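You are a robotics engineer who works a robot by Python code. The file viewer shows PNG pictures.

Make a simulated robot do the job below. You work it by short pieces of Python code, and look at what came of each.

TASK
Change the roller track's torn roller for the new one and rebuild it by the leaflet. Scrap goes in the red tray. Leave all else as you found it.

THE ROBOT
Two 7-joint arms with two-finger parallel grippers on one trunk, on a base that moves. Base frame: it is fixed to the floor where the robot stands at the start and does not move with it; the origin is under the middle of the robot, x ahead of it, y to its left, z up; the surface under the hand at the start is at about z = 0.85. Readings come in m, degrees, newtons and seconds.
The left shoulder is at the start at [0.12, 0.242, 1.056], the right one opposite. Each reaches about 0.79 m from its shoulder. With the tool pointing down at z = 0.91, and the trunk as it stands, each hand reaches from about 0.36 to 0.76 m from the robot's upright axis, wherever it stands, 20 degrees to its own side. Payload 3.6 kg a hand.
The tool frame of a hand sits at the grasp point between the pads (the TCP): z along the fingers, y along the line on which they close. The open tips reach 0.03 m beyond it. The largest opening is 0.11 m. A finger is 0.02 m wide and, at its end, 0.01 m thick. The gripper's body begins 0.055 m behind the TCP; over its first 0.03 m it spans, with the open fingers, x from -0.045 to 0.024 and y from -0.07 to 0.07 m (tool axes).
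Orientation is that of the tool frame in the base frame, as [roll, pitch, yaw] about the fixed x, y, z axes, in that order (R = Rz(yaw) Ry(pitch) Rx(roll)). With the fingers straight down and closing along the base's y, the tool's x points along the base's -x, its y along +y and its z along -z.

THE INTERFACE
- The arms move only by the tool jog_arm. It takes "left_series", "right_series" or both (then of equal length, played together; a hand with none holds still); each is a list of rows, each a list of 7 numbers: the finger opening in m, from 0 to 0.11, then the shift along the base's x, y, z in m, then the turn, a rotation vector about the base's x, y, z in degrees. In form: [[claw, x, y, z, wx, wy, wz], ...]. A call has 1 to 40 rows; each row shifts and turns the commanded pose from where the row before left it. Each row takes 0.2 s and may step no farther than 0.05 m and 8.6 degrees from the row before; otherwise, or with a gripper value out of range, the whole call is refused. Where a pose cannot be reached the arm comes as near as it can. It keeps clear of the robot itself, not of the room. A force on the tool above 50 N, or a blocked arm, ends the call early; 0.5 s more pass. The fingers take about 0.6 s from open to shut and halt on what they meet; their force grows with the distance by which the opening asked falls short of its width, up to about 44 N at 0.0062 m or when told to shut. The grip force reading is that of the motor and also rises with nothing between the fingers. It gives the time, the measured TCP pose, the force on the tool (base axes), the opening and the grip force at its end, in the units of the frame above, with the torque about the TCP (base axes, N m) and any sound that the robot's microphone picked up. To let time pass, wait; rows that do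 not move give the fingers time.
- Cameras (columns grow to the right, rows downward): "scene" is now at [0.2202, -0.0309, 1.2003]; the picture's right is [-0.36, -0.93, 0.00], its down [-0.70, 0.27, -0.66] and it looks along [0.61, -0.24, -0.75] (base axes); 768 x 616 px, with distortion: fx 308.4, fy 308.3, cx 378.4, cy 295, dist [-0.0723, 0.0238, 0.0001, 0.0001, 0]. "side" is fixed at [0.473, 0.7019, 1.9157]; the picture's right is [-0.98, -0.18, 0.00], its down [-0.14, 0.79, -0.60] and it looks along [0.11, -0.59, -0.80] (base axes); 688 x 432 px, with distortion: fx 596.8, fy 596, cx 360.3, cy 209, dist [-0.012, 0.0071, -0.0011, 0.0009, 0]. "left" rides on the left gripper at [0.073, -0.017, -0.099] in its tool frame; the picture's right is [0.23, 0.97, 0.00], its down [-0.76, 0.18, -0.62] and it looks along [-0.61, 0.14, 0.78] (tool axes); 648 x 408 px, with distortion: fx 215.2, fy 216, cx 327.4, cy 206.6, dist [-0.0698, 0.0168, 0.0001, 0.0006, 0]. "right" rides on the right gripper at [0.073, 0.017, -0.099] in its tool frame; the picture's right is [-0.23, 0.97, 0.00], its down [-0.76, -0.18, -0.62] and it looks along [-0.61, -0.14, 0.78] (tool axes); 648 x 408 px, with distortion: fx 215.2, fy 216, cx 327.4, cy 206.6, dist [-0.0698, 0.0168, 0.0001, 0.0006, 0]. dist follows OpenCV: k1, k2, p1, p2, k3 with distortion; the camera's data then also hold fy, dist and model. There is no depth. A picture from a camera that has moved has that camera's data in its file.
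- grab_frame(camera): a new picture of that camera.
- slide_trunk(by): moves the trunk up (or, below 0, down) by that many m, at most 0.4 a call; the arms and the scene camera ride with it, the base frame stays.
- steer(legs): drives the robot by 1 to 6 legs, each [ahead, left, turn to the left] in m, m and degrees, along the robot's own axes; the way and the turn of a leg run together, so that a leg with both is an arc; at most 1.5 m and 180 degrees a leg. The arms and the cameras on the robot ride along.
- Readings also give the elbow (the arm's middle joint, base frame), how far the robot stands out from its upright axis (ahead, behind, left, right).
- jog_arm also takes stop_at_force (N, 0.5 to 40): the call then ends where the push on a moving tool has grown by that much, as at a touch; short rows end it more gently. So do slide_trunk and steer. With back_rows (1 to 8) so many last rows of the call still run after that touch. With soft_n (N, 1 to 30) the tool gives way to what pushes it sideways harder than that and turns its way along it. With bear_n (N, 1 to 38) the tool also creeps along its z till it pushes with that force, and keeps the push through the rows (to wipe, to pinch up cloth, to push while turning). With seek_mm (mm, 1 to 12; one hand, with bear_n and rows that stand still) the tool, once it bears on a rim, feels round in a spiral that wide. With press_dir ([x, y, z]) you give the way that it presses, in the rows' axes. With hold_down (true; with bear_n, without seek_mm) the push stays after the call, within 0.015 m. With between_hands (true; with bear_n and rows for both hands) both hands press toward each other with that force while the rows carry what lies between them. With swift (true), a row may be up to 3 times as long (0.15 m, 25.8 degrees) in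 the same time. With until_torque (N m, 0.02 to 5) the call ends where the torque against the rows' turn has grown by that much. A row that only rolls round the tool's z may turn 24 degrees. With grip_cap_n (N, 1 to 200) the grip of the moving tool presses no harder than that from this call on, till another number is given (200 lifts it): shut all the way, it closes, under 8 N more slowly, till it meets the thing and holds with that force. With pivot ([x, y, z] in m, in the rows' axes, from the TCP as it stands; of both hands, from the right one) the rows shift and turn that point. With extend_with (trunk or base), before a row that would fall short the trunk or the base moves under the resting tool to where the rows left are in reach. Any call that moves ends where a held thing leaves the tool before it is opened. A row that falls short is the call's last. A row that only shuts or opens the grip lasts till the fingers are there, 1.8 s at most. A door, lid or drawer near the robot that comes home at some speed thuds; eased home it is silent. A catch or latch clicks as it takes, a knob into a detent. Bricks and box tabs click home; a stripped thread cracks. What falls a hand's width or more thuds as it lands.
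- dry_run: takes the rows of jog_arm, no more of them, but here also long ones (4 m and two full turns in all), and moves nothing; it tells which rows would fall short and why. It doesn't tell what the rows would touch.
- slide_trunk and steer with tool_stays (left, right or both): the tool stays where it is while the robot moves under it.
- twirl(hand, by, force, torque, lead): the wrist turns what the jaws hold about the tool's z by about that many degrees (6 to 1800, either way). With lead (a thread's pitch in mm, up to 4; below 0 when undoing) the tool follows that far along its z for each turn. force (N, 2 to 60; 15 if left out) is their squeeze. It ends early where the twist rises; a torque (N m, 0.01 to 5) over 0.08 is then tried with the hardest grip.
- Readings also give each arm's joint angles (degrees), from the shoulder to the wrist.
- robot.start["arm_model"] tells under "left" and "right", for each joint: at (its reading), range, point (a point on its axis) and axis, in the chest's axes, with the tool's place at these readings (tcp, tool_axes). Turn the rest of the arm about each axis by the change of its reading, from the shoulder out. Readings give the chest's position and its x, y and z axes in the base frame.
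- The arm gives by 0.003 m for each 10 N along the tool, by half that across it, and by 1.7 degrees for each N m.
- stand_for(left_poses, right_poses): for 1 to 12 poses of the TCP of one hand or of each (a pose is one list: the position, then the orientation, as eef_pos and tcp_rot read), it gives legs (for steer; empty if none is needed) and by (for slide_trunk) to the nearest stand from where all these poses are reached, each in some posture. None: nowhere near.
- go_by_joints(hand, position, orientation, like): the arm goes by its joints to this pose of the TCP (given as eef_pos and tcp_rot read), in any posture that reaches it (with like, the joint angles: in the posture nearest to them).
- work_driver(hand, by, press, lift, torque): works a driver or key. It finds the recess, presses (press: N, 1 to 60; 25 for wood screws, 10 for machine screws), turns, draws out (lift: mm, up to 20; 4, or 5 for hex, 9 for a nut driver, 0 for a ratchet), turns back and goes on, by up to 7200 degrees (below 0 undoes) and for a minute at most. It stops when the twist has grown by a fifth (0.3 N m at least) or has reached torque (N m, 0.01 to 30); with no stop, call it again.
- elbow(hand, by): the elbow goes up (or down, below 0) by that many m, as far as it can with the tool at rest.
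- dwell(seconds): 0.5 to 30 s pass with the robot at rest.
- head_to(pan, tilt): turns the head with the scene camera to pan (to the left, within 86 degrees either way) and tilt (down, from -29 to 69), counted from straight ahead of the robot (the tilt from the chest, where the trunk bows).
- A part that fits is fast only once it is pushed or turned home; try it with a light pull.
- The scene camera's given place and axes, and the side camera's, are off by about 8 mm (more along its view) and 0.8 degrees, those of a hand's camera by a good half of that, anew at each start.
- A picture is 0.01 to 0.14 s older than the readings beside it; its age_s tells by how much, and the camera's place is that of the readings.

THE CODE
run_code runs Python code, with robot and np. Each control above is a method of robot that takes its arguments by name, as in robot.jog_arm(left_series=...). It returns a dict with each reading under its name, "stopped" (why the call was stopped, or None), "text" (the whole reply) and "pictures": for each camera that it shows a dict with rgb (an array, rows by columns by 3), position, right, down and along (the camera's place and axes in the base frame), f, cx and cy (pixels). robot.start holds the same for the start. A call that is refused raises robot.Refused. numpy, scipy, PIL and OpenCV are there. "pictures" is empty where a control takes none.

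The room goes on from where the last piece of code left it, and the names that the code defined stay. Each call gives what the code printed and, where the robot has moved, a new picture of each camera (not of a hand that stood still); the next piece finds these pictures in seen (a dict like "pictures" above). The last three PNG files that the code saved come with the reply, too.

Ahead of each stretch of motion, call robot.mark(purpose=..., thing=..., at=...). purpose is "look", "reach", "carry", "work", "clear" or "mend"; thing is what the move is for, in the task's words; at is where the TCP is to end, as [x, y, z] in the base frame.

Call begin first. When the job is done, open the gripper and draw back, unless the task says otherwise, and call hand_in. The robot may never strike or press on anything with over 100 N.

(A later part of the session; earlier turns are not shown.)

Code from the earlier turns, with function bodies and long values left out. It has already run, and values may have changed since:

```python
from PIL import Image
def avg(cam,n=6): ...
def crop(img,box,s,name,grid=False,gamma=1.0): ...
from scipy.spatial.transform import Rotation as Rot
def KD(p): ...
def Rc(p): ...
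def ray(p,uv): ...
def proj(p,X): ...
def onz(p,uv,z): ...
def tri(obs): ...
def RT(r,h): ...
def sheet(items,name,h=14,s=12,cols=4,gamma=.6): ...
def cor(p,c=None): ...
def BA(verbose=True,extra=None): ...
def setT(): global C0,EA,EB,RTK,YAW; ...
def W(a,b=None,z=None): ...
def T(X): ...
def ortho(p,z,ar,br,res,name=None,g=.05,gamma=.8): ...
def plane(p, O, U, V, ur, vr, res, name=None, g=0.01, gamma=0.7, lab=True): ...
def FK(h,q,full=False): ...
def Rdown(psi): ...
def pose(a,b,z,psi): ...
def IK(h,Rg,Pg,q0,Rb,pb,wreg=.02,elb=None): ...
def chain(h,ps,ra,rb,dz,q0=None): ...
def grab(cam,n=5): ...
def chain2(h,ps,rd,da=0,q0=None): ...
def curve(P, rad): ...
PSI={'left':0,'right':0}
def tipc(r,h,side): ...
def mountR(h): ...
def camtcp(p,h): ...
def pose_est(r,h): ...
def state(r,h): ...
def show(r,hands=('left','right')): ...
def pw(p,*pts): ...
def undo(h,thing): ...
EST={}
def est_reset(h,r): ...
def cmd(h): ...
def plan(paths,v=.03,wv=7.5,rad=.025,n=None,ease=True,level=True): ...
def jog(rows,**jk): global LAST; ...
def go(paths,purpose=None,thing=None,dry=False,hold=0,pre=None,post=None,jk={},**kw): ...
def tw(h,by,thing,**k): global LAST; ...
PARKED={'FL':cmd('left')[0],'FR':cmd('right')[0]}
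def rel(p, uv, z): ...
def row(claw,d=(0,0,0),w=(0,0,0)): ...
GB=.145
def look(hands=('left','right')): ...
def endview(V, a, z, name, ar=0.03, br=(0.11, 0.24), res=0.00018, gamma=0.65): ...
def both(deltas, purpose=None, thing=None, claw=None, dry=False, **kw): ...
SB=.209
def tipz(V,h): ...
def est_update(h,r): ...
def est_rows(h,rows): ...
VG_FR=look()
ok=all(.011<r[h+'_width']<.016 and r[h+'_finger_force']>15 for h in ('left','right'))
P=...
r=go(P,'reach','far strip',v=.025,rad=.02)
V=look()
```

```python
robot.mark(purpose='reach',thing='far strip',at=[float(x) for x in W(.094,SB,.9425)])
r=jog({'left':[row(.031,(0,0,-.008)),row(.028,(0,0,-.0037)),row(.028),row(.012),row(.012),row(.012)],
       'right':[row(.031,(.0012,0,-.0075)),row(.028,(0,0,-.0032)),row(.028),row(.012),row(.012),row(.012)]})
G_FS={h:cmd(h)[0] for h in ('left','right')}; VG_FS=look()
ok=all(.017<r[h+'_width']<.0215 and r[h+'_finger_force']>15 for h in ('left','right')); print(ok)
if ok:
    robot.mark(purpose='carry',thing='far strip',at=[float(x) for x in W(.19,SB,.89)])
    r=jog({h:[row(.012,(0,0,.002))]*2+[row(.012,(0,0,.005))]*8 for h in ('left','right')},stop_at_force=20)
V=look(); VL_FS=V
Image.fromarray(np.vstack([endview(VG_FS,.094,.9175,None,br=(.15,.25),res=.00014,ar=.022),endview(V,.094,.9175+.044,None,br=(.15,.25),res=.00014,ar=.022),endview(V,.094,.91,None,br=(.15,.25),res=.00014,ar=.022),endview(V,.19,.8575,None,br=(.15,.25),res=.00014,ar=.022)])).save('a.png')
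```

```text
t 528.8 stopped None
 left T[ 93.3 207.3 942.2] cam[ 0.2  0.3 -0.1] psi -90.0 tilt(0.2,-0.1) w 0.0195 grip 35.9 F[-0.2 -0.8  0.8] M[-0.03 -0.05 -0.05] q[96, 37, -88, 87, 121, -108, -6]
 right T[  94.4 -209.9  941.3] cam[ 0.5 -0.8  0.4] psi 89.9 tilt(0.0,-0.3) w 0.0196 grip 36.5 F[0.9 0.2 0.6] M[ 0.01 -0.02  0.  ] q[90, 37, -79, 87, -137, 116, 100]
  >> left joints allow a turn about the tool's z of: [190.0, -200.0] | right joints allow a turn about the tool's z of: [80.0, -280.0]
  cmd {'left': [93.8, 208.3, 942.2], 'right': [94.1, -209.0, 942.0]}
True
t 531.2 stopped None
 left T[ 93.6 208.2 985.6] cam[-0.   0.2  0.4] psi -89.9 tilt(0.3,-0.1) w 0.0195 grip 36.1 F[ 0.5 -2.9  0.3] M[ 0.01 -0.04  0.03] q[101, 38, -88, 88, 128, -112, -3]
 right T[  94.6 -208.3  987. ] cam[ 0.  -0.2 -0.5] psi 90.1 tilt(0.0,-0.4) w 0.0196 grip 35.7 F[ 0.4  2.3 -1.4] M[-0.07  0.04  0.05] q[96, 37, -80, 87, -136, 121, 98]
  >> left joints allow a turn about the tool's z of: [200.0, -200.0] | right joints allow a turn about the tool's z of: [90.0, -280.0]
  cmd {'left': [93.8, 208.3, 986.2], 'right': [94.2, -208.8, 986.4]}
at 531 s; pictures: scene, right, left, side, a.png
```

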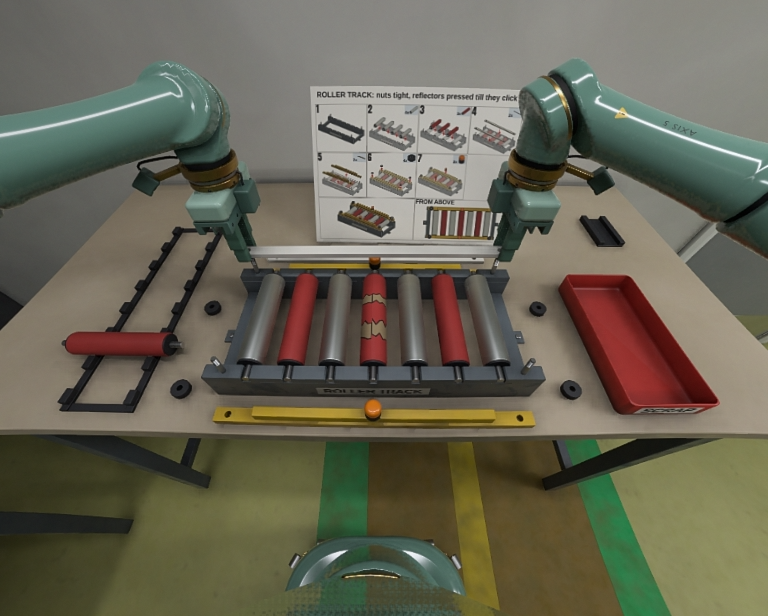

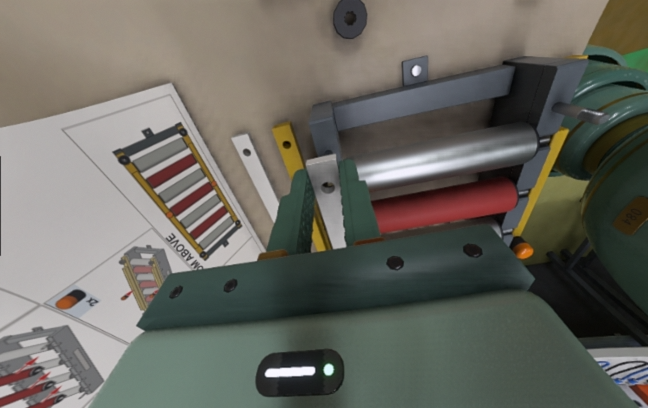

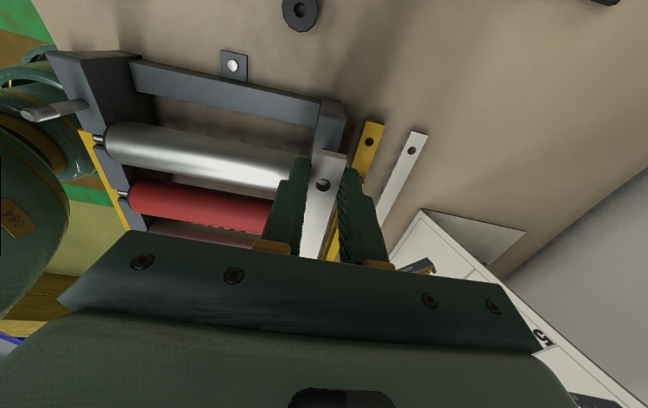

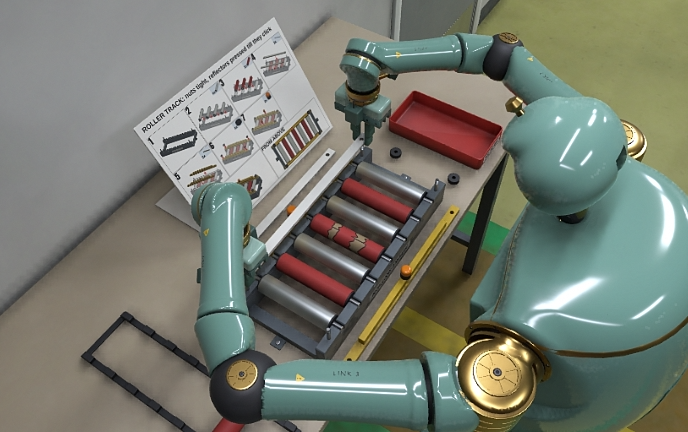

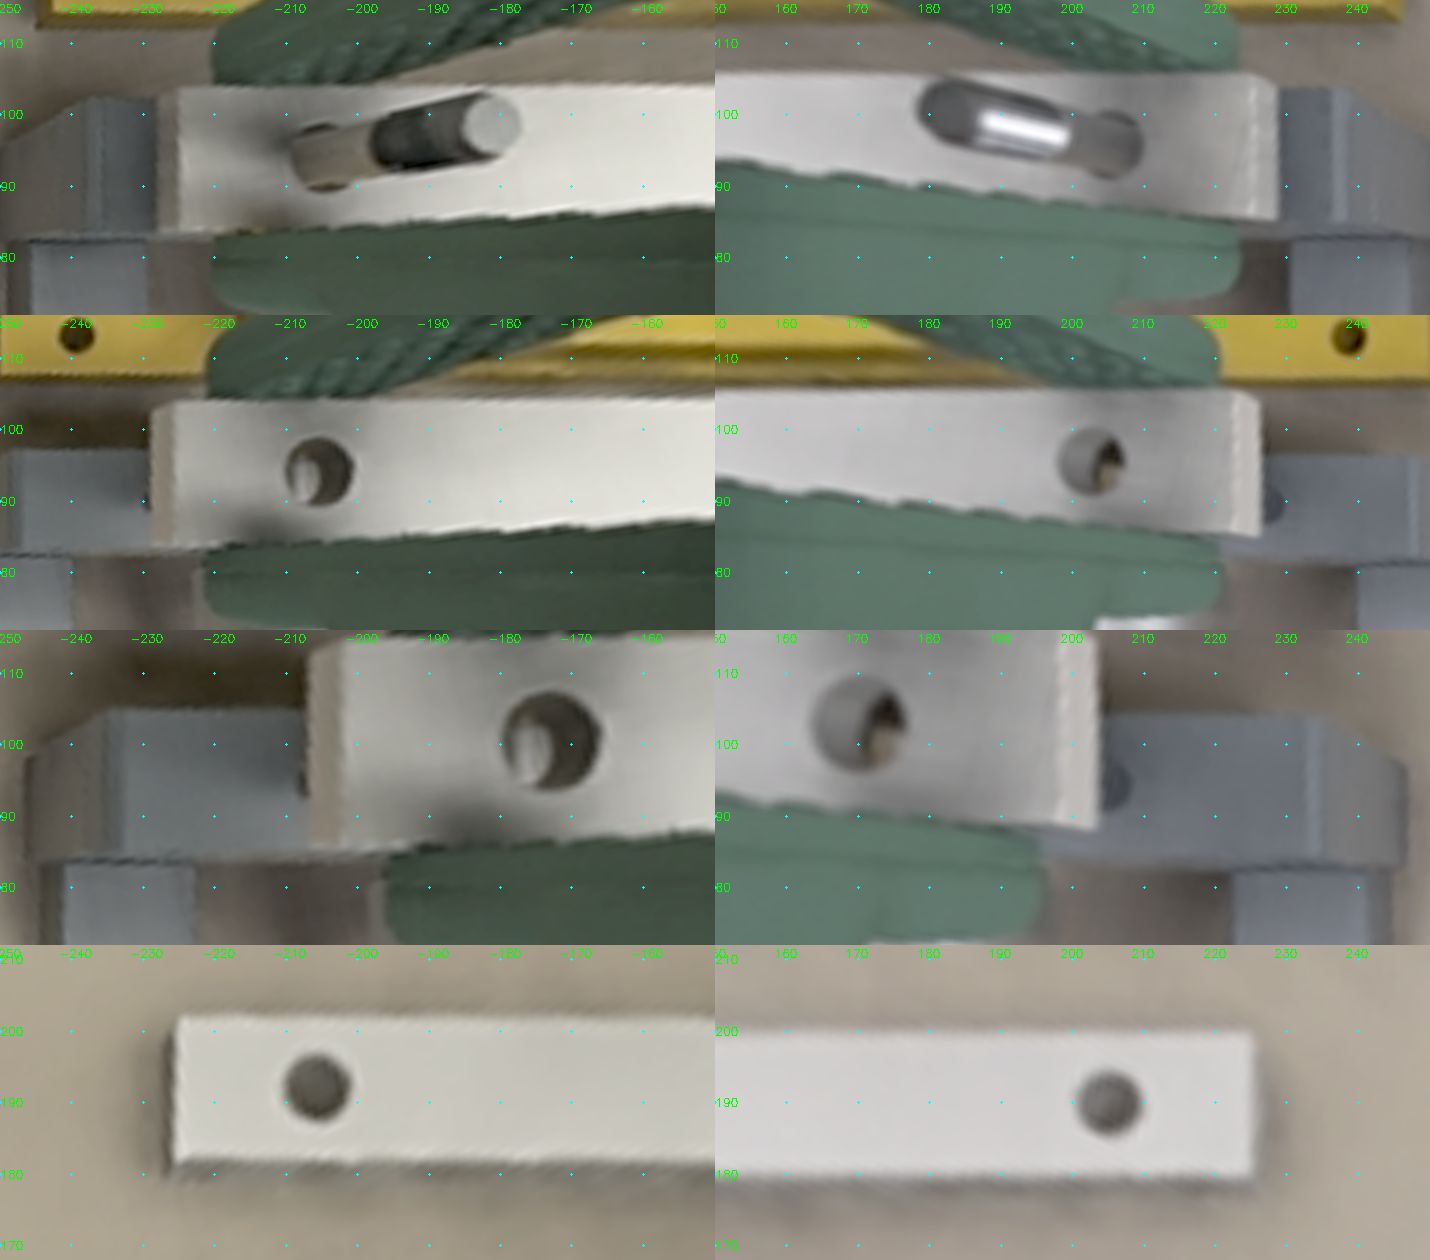

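```python
P={}
for h,da in (('left',.097),('right',.0955)):
    p,psi,R=cmd(h); psi+=360*round((PSI[h]-psi)/360)
    P[h]=[(p[0]+da,p[1],p[2]+.004,psi),(p[0]+da,p[1],.896,psi)]
r=go(P,'carry','far strip',v=.024,rad=.03,level=False)
r=both([(0,0,-.011)],v=.002,ease=False,jk=dict(stop_at_force=4))
V=look(); VP_FS=V
sd8=grab('side'); sc8=grab('scene')
crop(sd8,(190,130,380,310),6,'a.png');
ortho(sc8,.905,(-.13,.13),(-.13,.13),.00025,'b.png',g=.01);
```

```text
t 533.4 stopped None
 left T[191.2 209.2 894.2] cam[-0.2 -0.1  0.3] psi -90.2 tilt(0.5,-0.4) w 0.0195 grip 35.0 F[-0.6  2.1  0.9] M[-0.24 -0.11 -0.14] q[90, 19, -83, 46, 114, -103, -31]
 right T[ 189.8 -207.3  897. ] cam[ 0.4 -0.3 -0.9] psi 89.9 tilt(-0.0,-0.3) w 0.0196 grip 35.5 F[ 0.4 -2.8 -1.7] M[-0.1   0.06 -0.06] q[90, 18, -81, 46, -134, 106, 84]
  >> left joints allow a turn about the tool's z of: [140.0, -210.0] | right joints allow a turn about the tool's z of: [100.0, -260.0]
  cmd {'left': [191.0, 208.7, 895.2], 'right': [189.7, -208.8, 896.0]}
t 535.2 stopped stopped in row 6 (left hand): the force on the tool changed by as much as was asked; the commanded pose now lies on the row's line, as far along as the tool got
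 left T[189.6 207.7 888.5] cam[-0.1 -0.4  0.5] psi -90.1 tilt(0.4,0.0) w 0.0195 grip 36.0 F[ 0.6  0.2 -0.2] M[ 0.03 -0.01 -0.04] q[90, 19, -84, 46, 113, -103, -31]
 right T[ 190.6 -208.8  888.1] cam[0.3 0.2 0.3] psi 90.0 tilt(-0.0,0.0) w 0.0196 grip 35.6 F[ 0.  -0.3  0.1] M[0.06 0.01 0.02] q[89, 18, -81, 45, -134, 104, 84]
  >> left joints allow a turn about the tool's z of: [140.0, -210.0] | right joints allow a turn about the tool's z of: [90.0, -260.0] | stopped in row 6 (left hand): the force on the tool changed by as much as was asked; the commanded pose now lies on the row's line, as far along as the tool got
  cmd {'left': [191.0, 208.7, 888.5], 'right': [189.7, -208.8, 888.1]}
at 535 s; pictures: scene, right, left, side, a.png, b.png
```

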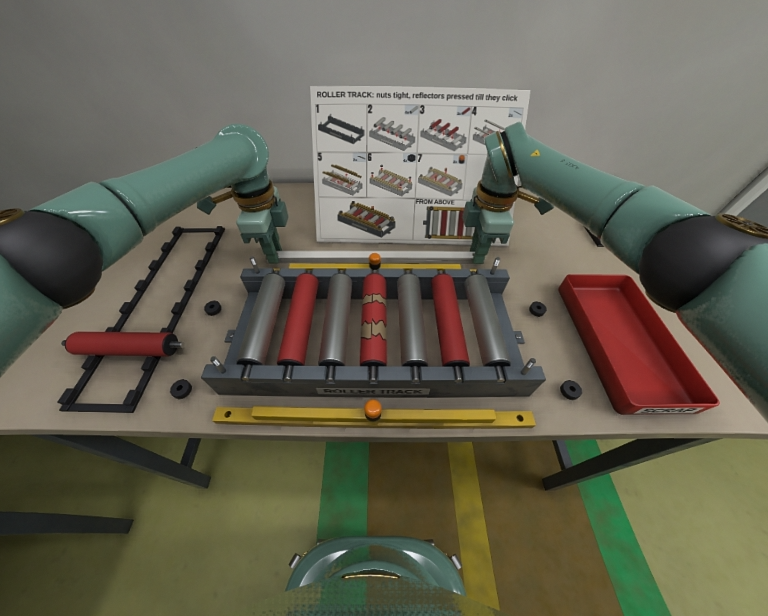

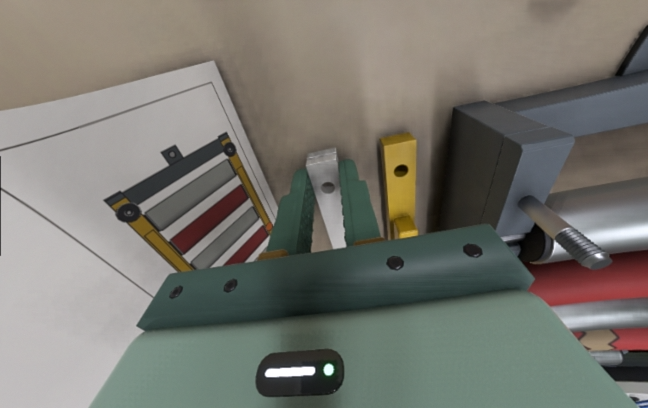

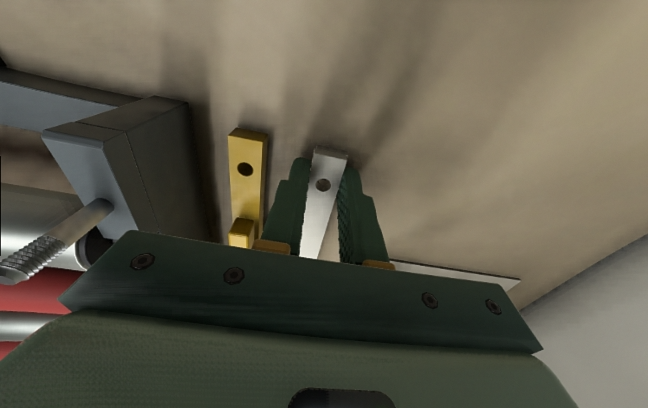

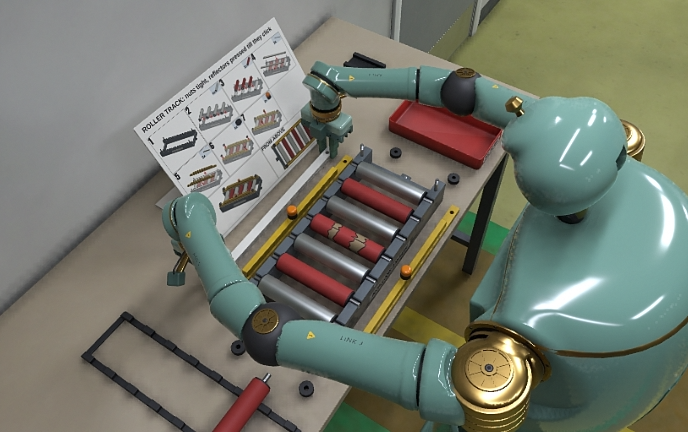

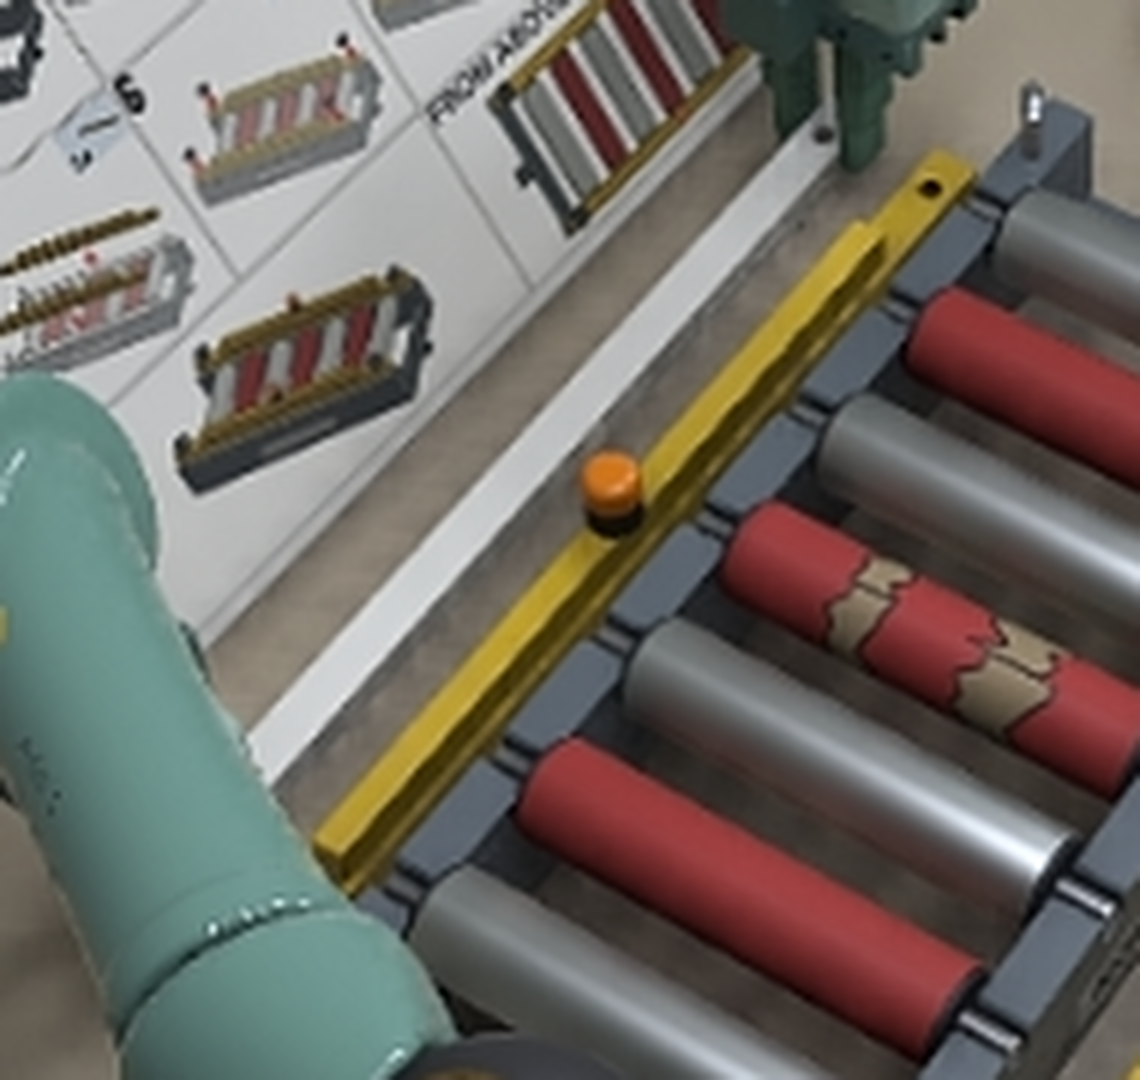

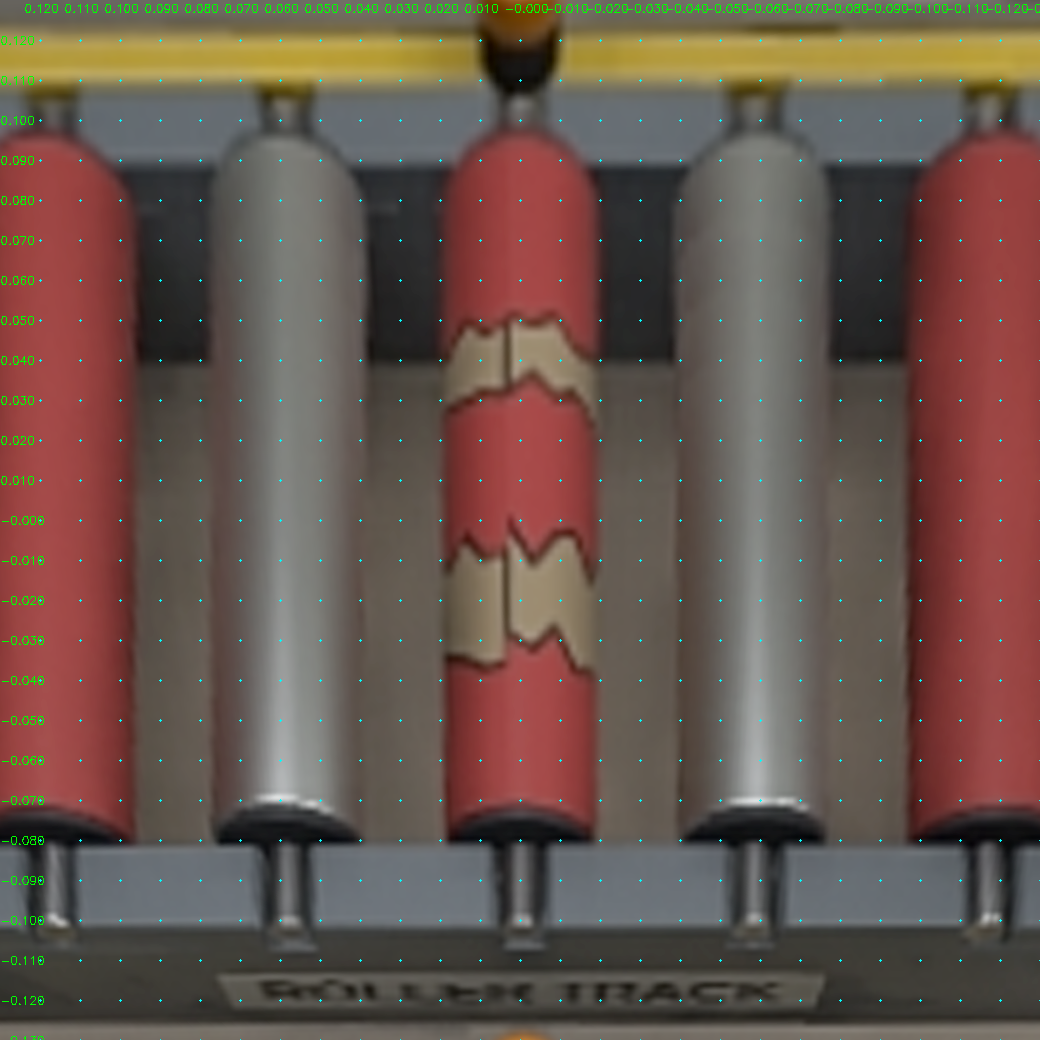

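```python
PARKED['stripF']={h:cmd(h)[0] for h in ('left','right')}
im=ortho(sc8,.875,(-.08,.02),(.29,.53),.0002,'a.png',g=.01)
robot.mark(purpose='clear',thing='far strip',at=[float(x) for x in W(.19,SB,.94)])
r=jog({h:[row(.03),row(.03),row(.03,(0,0,.008)),row(.03,(0,0,.02)),row(.03,(0,0,.025))] for h in ('left','right')})
P={'right':[(.18,-SB+.005,1.005,-268,.035),(0,0,1.02,-183,.047),(0,0,.975,-180,.047)],
   'left':[(.18,SB+.005,1.005,-90,.035),(-.032,.41,1.0,-90,.06),(-.032,.41,.94,-90,.06)]}
q=go(P,dry=True,v=.03,rad=.03)
if 'every row' in q['text']: r=go(P,'reach','torn roller and new roller',v=.03,rad=.03)
V=look(); V9=V
i1=plane(V['right'],(0,0,.905),(0,-1,0),(1,0,0),(-.07,.07),(-.09,.12),.0002,g=.01)
i2=plane(V['right'],(0,0,tipz(V,'right')),(0,-1,0),(1,0,0),(-.07,.07),(-.09,.12),.0002,g=.01)
Image.fromarray(np.hstack([i1,i2])).save('b.png')
i1=plane(V['left'],(0,0,.875),(0,-1,0),(1,0,0),(-.53,-.29),(-.08,.02),.0002,g=.01)
i2=plane(V['left'],(0,0,tipz(V,'left')),(0,-1,0),(1,0,0),(-.53,-.29),(-.08,.02),.0002,g=.01)
Image.fromarray(np.vstack([i1,i2])).save('c.png')
```

```text
t 537.1 stopped None
 left T[193.5 209.4 940.6] cam[ 0.3 -0.1  0.5] psi -90.2 tilt(-0.2,-0.1) w 0.0297 grip 0.0 F[-0.4  0.7  0.9] M[-0.   -0.02  0.01] q[94, 19, -82, 46, 118, -111, -27]
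 right T[ 190.9 -209.6  940. ] cam[ 0.3  1.  -0.5] psi 90.0 tilt(-0.1,0.0) w 0.0293 grip 0.0 F[ 0.2 -0.9  0.1] M[ 0.   -0.01  0.03] q[94, 20, -82, 48, -133, 110, 82]
  >> left joints allow a turn about the tool's z of: [150.0, -210.0] | right joints allow a turn about the tool's z of: [100.0, -260.0]
  cmd {'left': [192.0, 209.0, 941.2], 'right': [190.3, -209.2, 940.7]}
16 rows: every row is in reach
t 540.9 stopped None
 right T[ -1.2   0.5 975.1] cam[ 0.7  0.8 -0.4] psi 179.8 tilt(-0.1,0.3) w 0.0472 grip 0.0 F[ 0.1 -0.6 -0.7] M[ 0.01 -0.01 -0.01] q[100, 13, -88, 95, -126, 111, 46]
 left T[-33.4 408.8 940.3] cam[0.3 0.  0.7] psi -89.7 tilt(0.2,0.0) w 0.0598 grip 0.0 F[-0.4  0.3 -0.4] M[ 0.04 -0.01  0.01] q[88, 78, -82, 112, 120, -106, -23]
  >> left joints allow a turn about the tool's z of: [150.0, -190.0] | right joints allow a turn about the tool's z of: [150.0, -220.0]
  cmd {'right': [-0.5, 0.2, 975.1], 'left': [-32.6, 409.5, 940.1]}
at 541 s; pictures: scene, right, left, side, a.png, b.png, c.png
```

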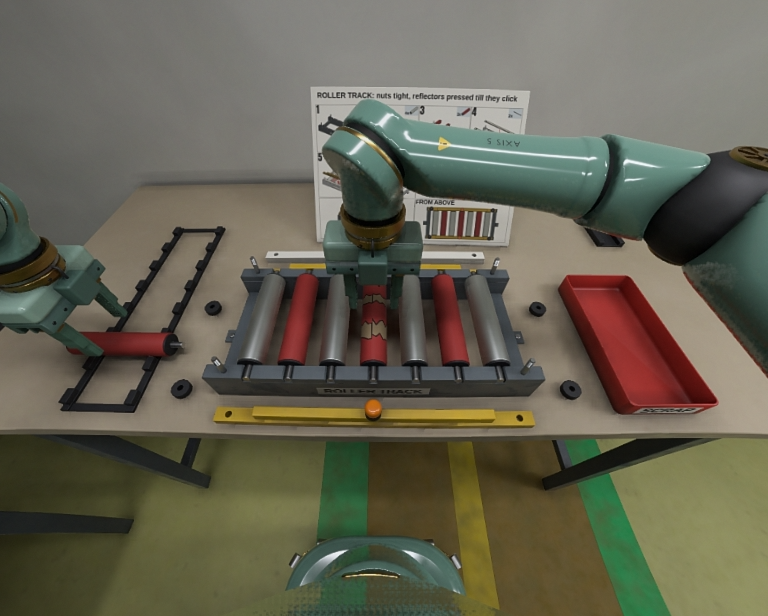

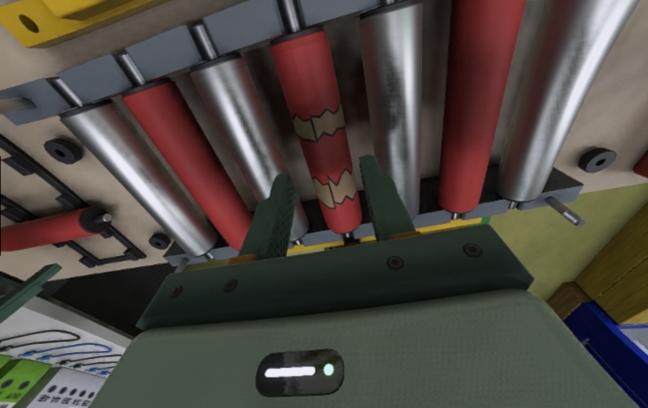

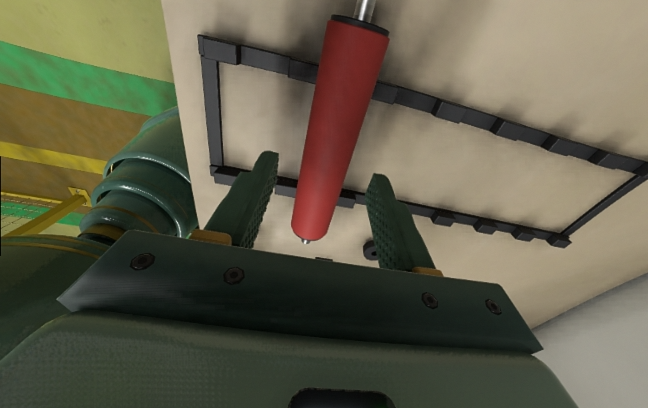

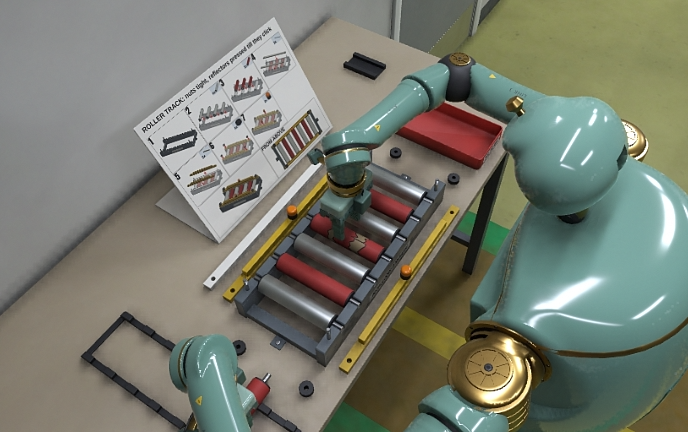

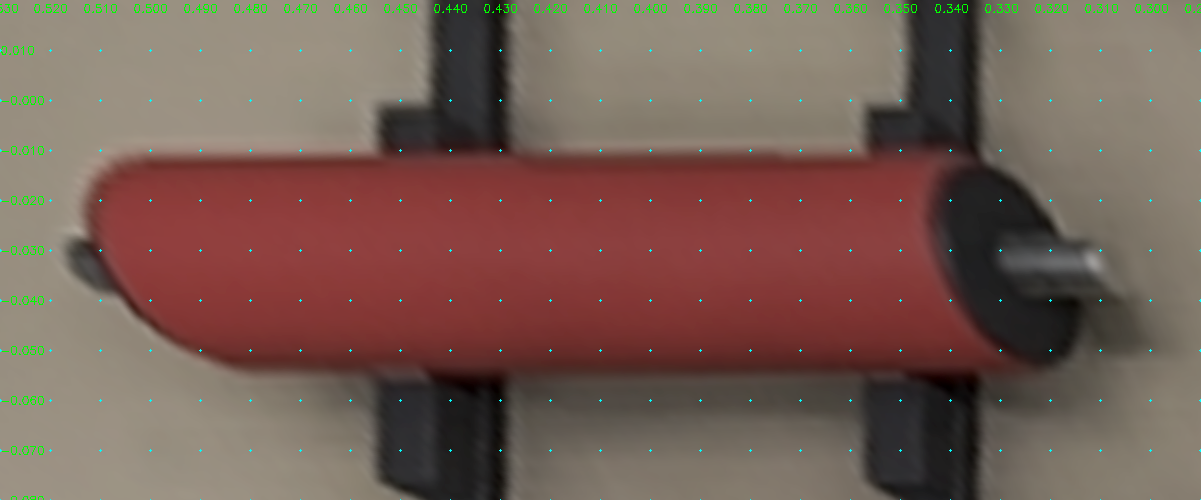

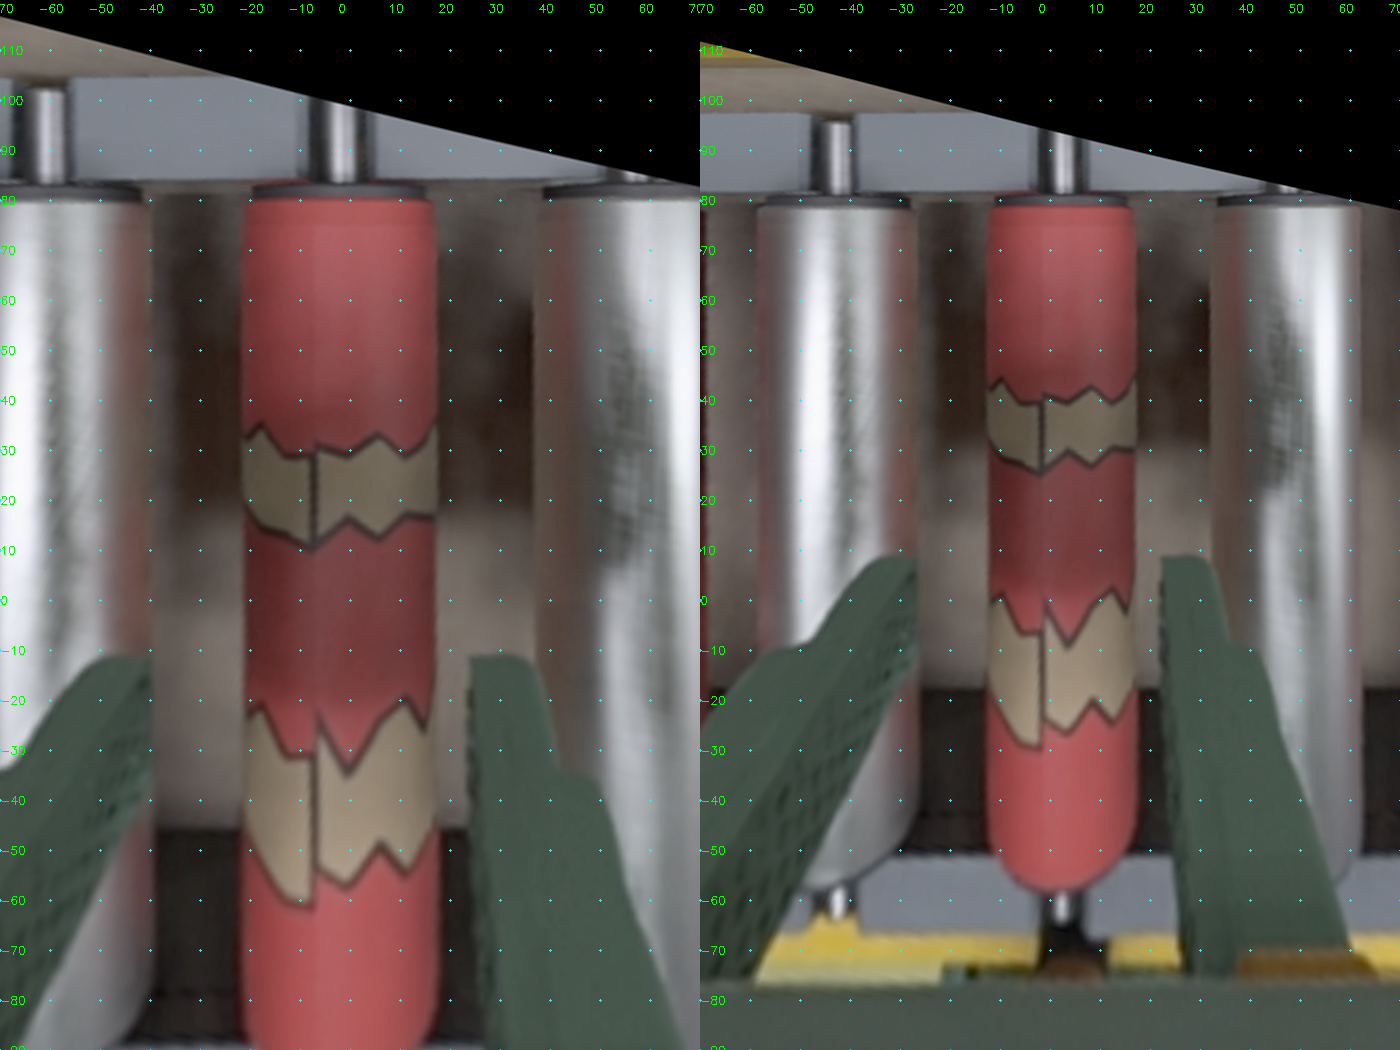

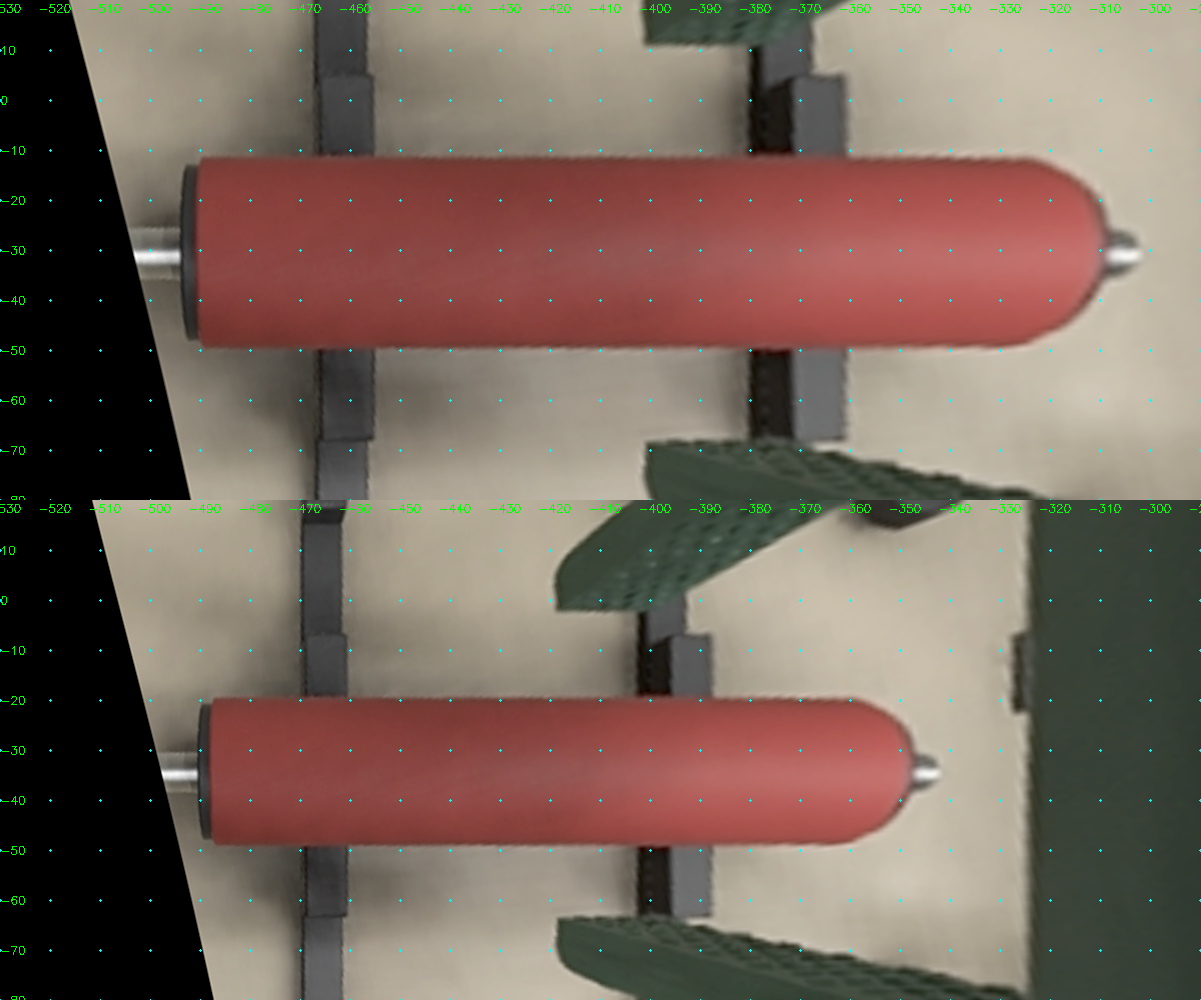

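```python
robot.mark(purpose='reach',thing='torn roller and new roller',at=[float(x) for x in W(0,0,.926)])
zs=[.012,.016,.012,.006,.003]
r=jog({'right':[row(.047,(0,0,-z)) for z in zs]+[row(.047),row(.03),row(.03),row(.03)],
       'left':[row(.055,(.0023*z/.049,.0015*z/.049,-z*.044/.049)) for z in zs]+[row(.046),row(.03),row(.03),row(.03)]})
VG_R=look()
i1=ortho(sc8,.89,(-.17,.17),(-.55,-.32),.0004,None,g=.02);i2=ortho(sd8,.89,(-.17,.17),(-.55,-.32),.0004,None,g=.02)
i3=ortho(sc8,.853,(-.17,.17),(-.55,-.32),.0004,None,g=.02)
Image.fromarray(np.hstack([i1,i2,i3])).save('a.png')
i1=plane(VG_R['right'],(0,0,.905),(0,-1,0),(1,0,0),(-.05,.05),(-.04,.11),.0002,g=.01)
Image.fromarray(i1).save('b.png')
i1=plane(VG_R['left'],(0,0,.875),(0,-1,0),(1,0,0),(-.53,-.33),(-.08,.02),.0002,g=.01)
Image.fromarray(i1).save('c.png')
```

```text
t 543.5 stopped None
 right T[ -0.4   1.3 925.1] cam[-0.   0.1 -1.2] psi 179.7 tilt(-0.1,0.2) w 0.0371 grip 43.5 F[-2.  -1.2  1.5] M[-0.02  0.   -0.03] q[94, 12, -91, 94, -129, 107, 48]
 left T[-30.4 410.4 895.3] cam[ 0.2 -0.2 -0.6] psi -89.8 tilt(-0.1,0.5) w 0.0371 grip 43.5 F[-0.4 -0.1  0.6] M[-0.06  0.03 -0.03] q[82, 77, -83, 110, 113, -98, -27]
  >> left joints allow a turn about the tool's z of: [140.0, -200.0] | right joints allow a turn about the tool's z of: [140.0, -230.0]
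  cmd {'right': [-0.5, 0.6, 925.7], 'left': [-30.3, 410.8, 895.8]}
at 544 s; pictures: scene, right, left, side, a.png, b.png, c.png
```

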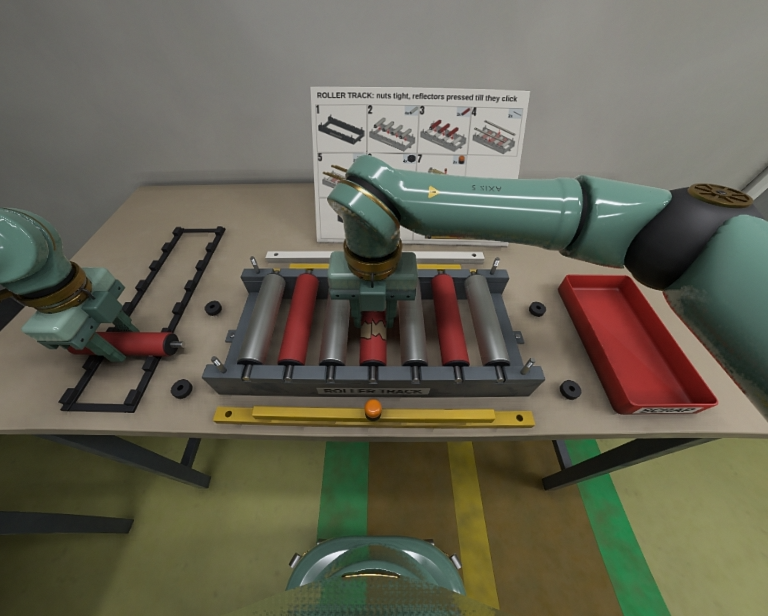

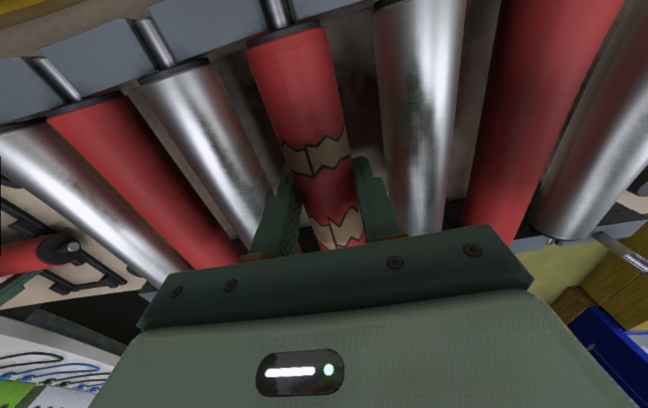

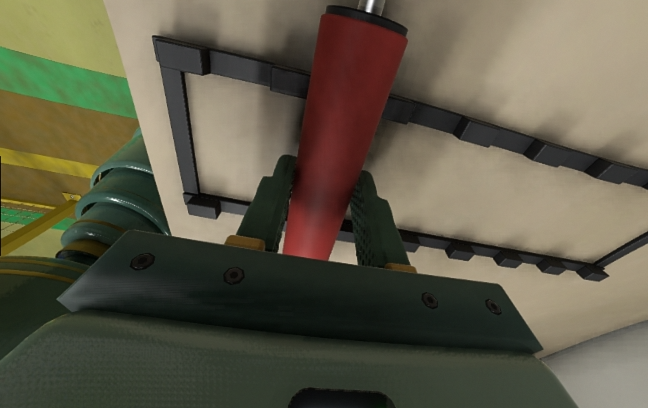

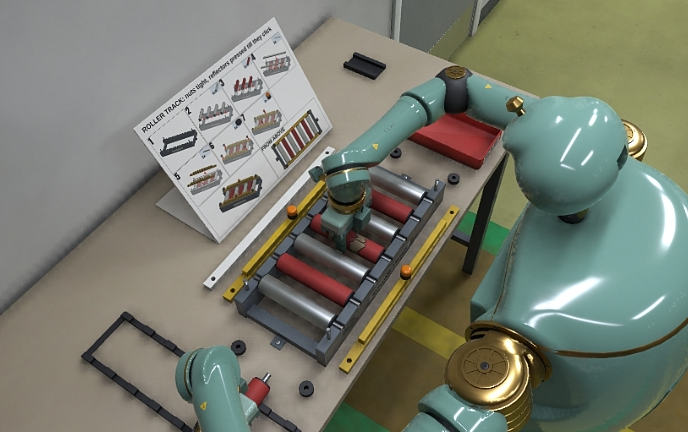

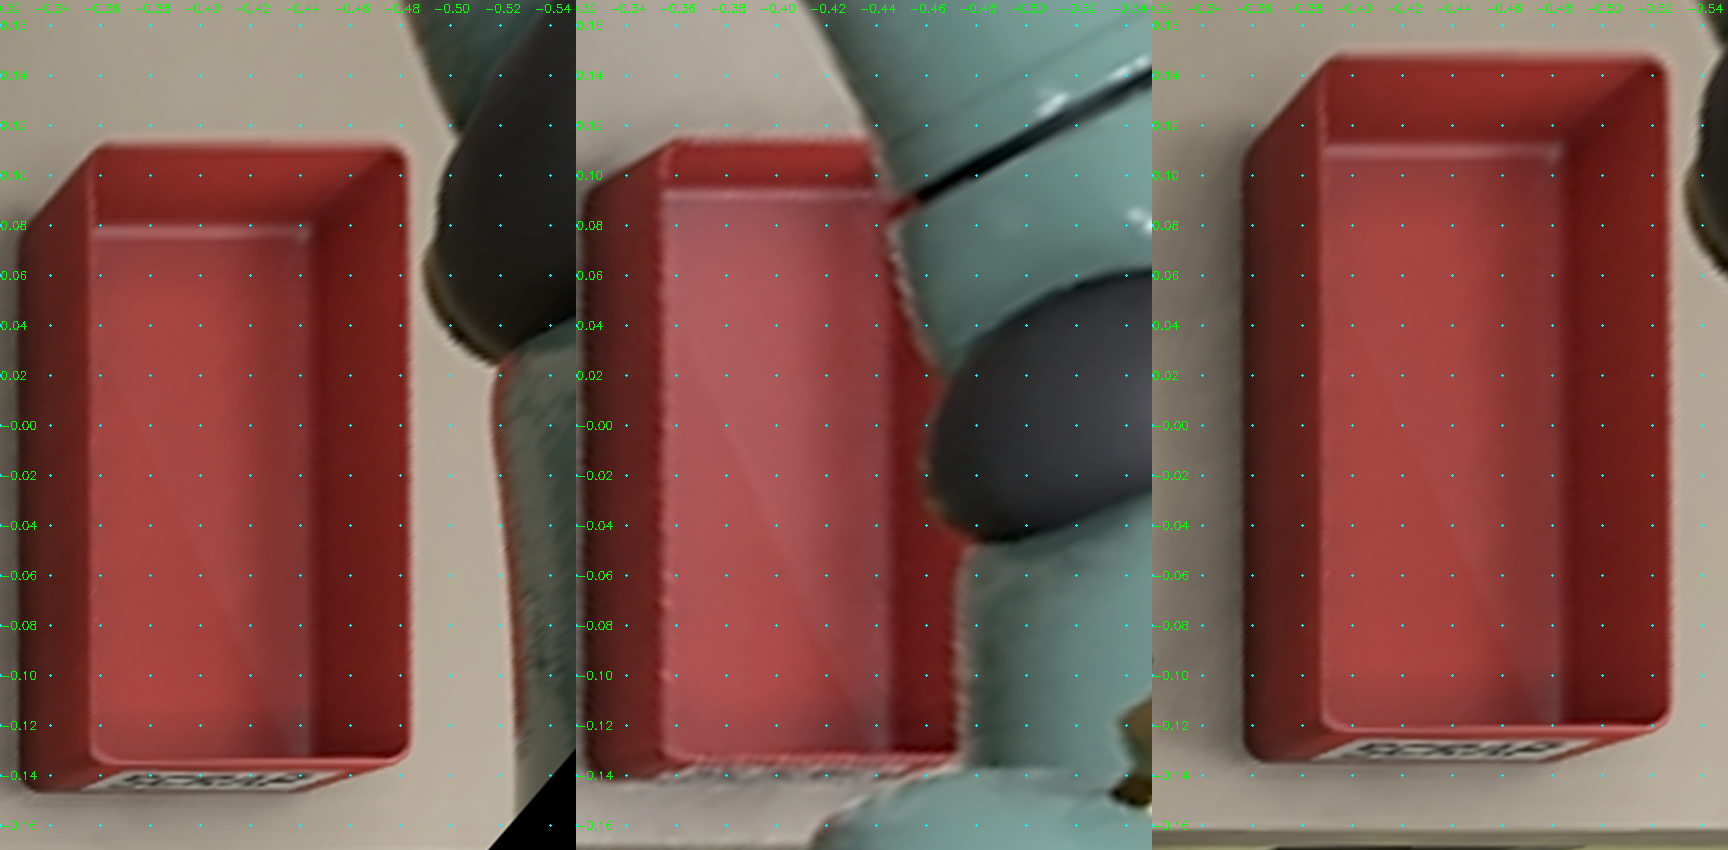

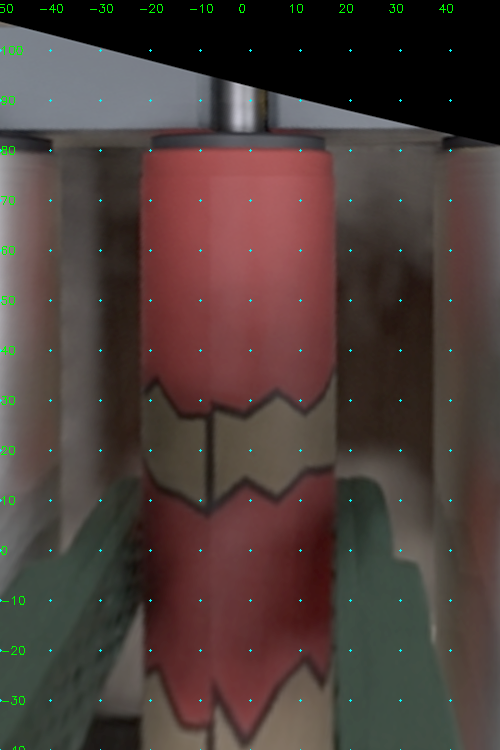

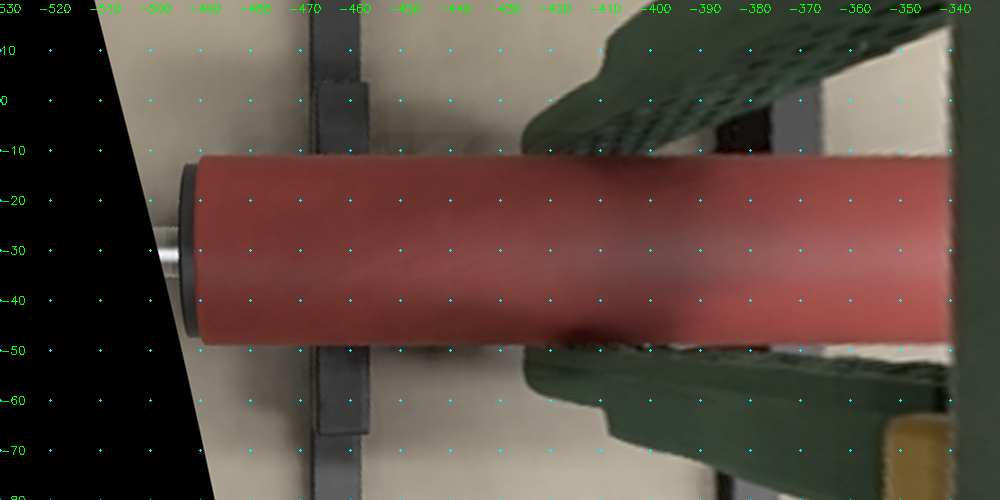

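```python
robot.mark(purpose='carry',thing='torn roller',at=[float(x) for x in W(-.0105,-.42,.895)])
r=jog({h:[row(.03,(0,0,.002))]*2+[row(.03,(0,0,.005))]*6 for h in ('right','left')},stop_at_force=20)
if not r['stopped']:
    pr=cmd('right')[0];pl=cmd('left')[0]
    P={'right':[(pr[0],pr[1],1.015,-180),(-.0105,-.42,1.015,-180),(-.0105,-.42,.902,-180)],
       'left':[(pl[0],pl[1],1.015,-90),(0,0,1.02,-1),(0,0,.96,0)]}
    q=go(P,dry=True,v=.03,rad=.03)
    if 'every row' in q['text']: r=go(P,'carry','torn roller to the red tray, new roller to its slots',v=.03,rad=.03)
V=look(); V10=V
```

```text
t 545.6 stopped None
 right T[ -1.9   1.4 960. ] cam[0.9 0.4 0.5] psi 179.7 tilt(-0.2,0.3) w 0.0371 grip 43.9 F[ 0.  -0.5 -2.8] M[ 0.01 -0.01 -0.01] q[98, 13, -89, 95, -127, 110, 47]
 left T[-30.8 410.  929.6] cam[ 0.  -0.5 -0. ] psi -89.8 tilt(-0.1,0.4) w 0.0371 grip 42.9 F[ 0.3  0.1 -1.2] M[ 0.   -0.01 -0.03] q[86, 78, -81, 111, 118, -105, -24]
  >> left joints allow a turn about the tool's z of: [150.0, -200.0] | right joints allow a turn about the tool's z of: [140.0, -220.0]
  cmd {'right': [-0.5, 0.6, 959.7], 'left': [-30.5, 410.5, 929.7]}
21 rows: every row is in reach
t 550.3 stopped None
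 right T[  -9.5 -419.9  902.5] cam[ 0.1  0.6 -0.9] psi -179.7 tilt(0.1,-0.0) w 0.0371 grip 43.6 F[-0.3 -0.3 -2.6] M[0.   0.02 0.02] q[97, 75, -98, 104, -122, 95, 1]
 left T[  0.5  -0.1 959.2] cam[-0.  -0.2  0.1] psi -0.3 tilt(-0.2,0.1) w 0.0371 grip 43.2 F[-0.4 -0.1 -1.9] M[0.01 0.   0.04] q[110, 11, -104, 94, 127, -93, 108]
  >> left joints allow a turn about the tool's z of: [320.0, -100.0] | right joints allow a turn about the tool's z of: [170.0, -170.0]
  cmd {'right': [-10.0, -420.0, 902.2], 'left': [0.2, -0.0, 959.7]}
at 550 s; pictures: scene, right, left, side
```

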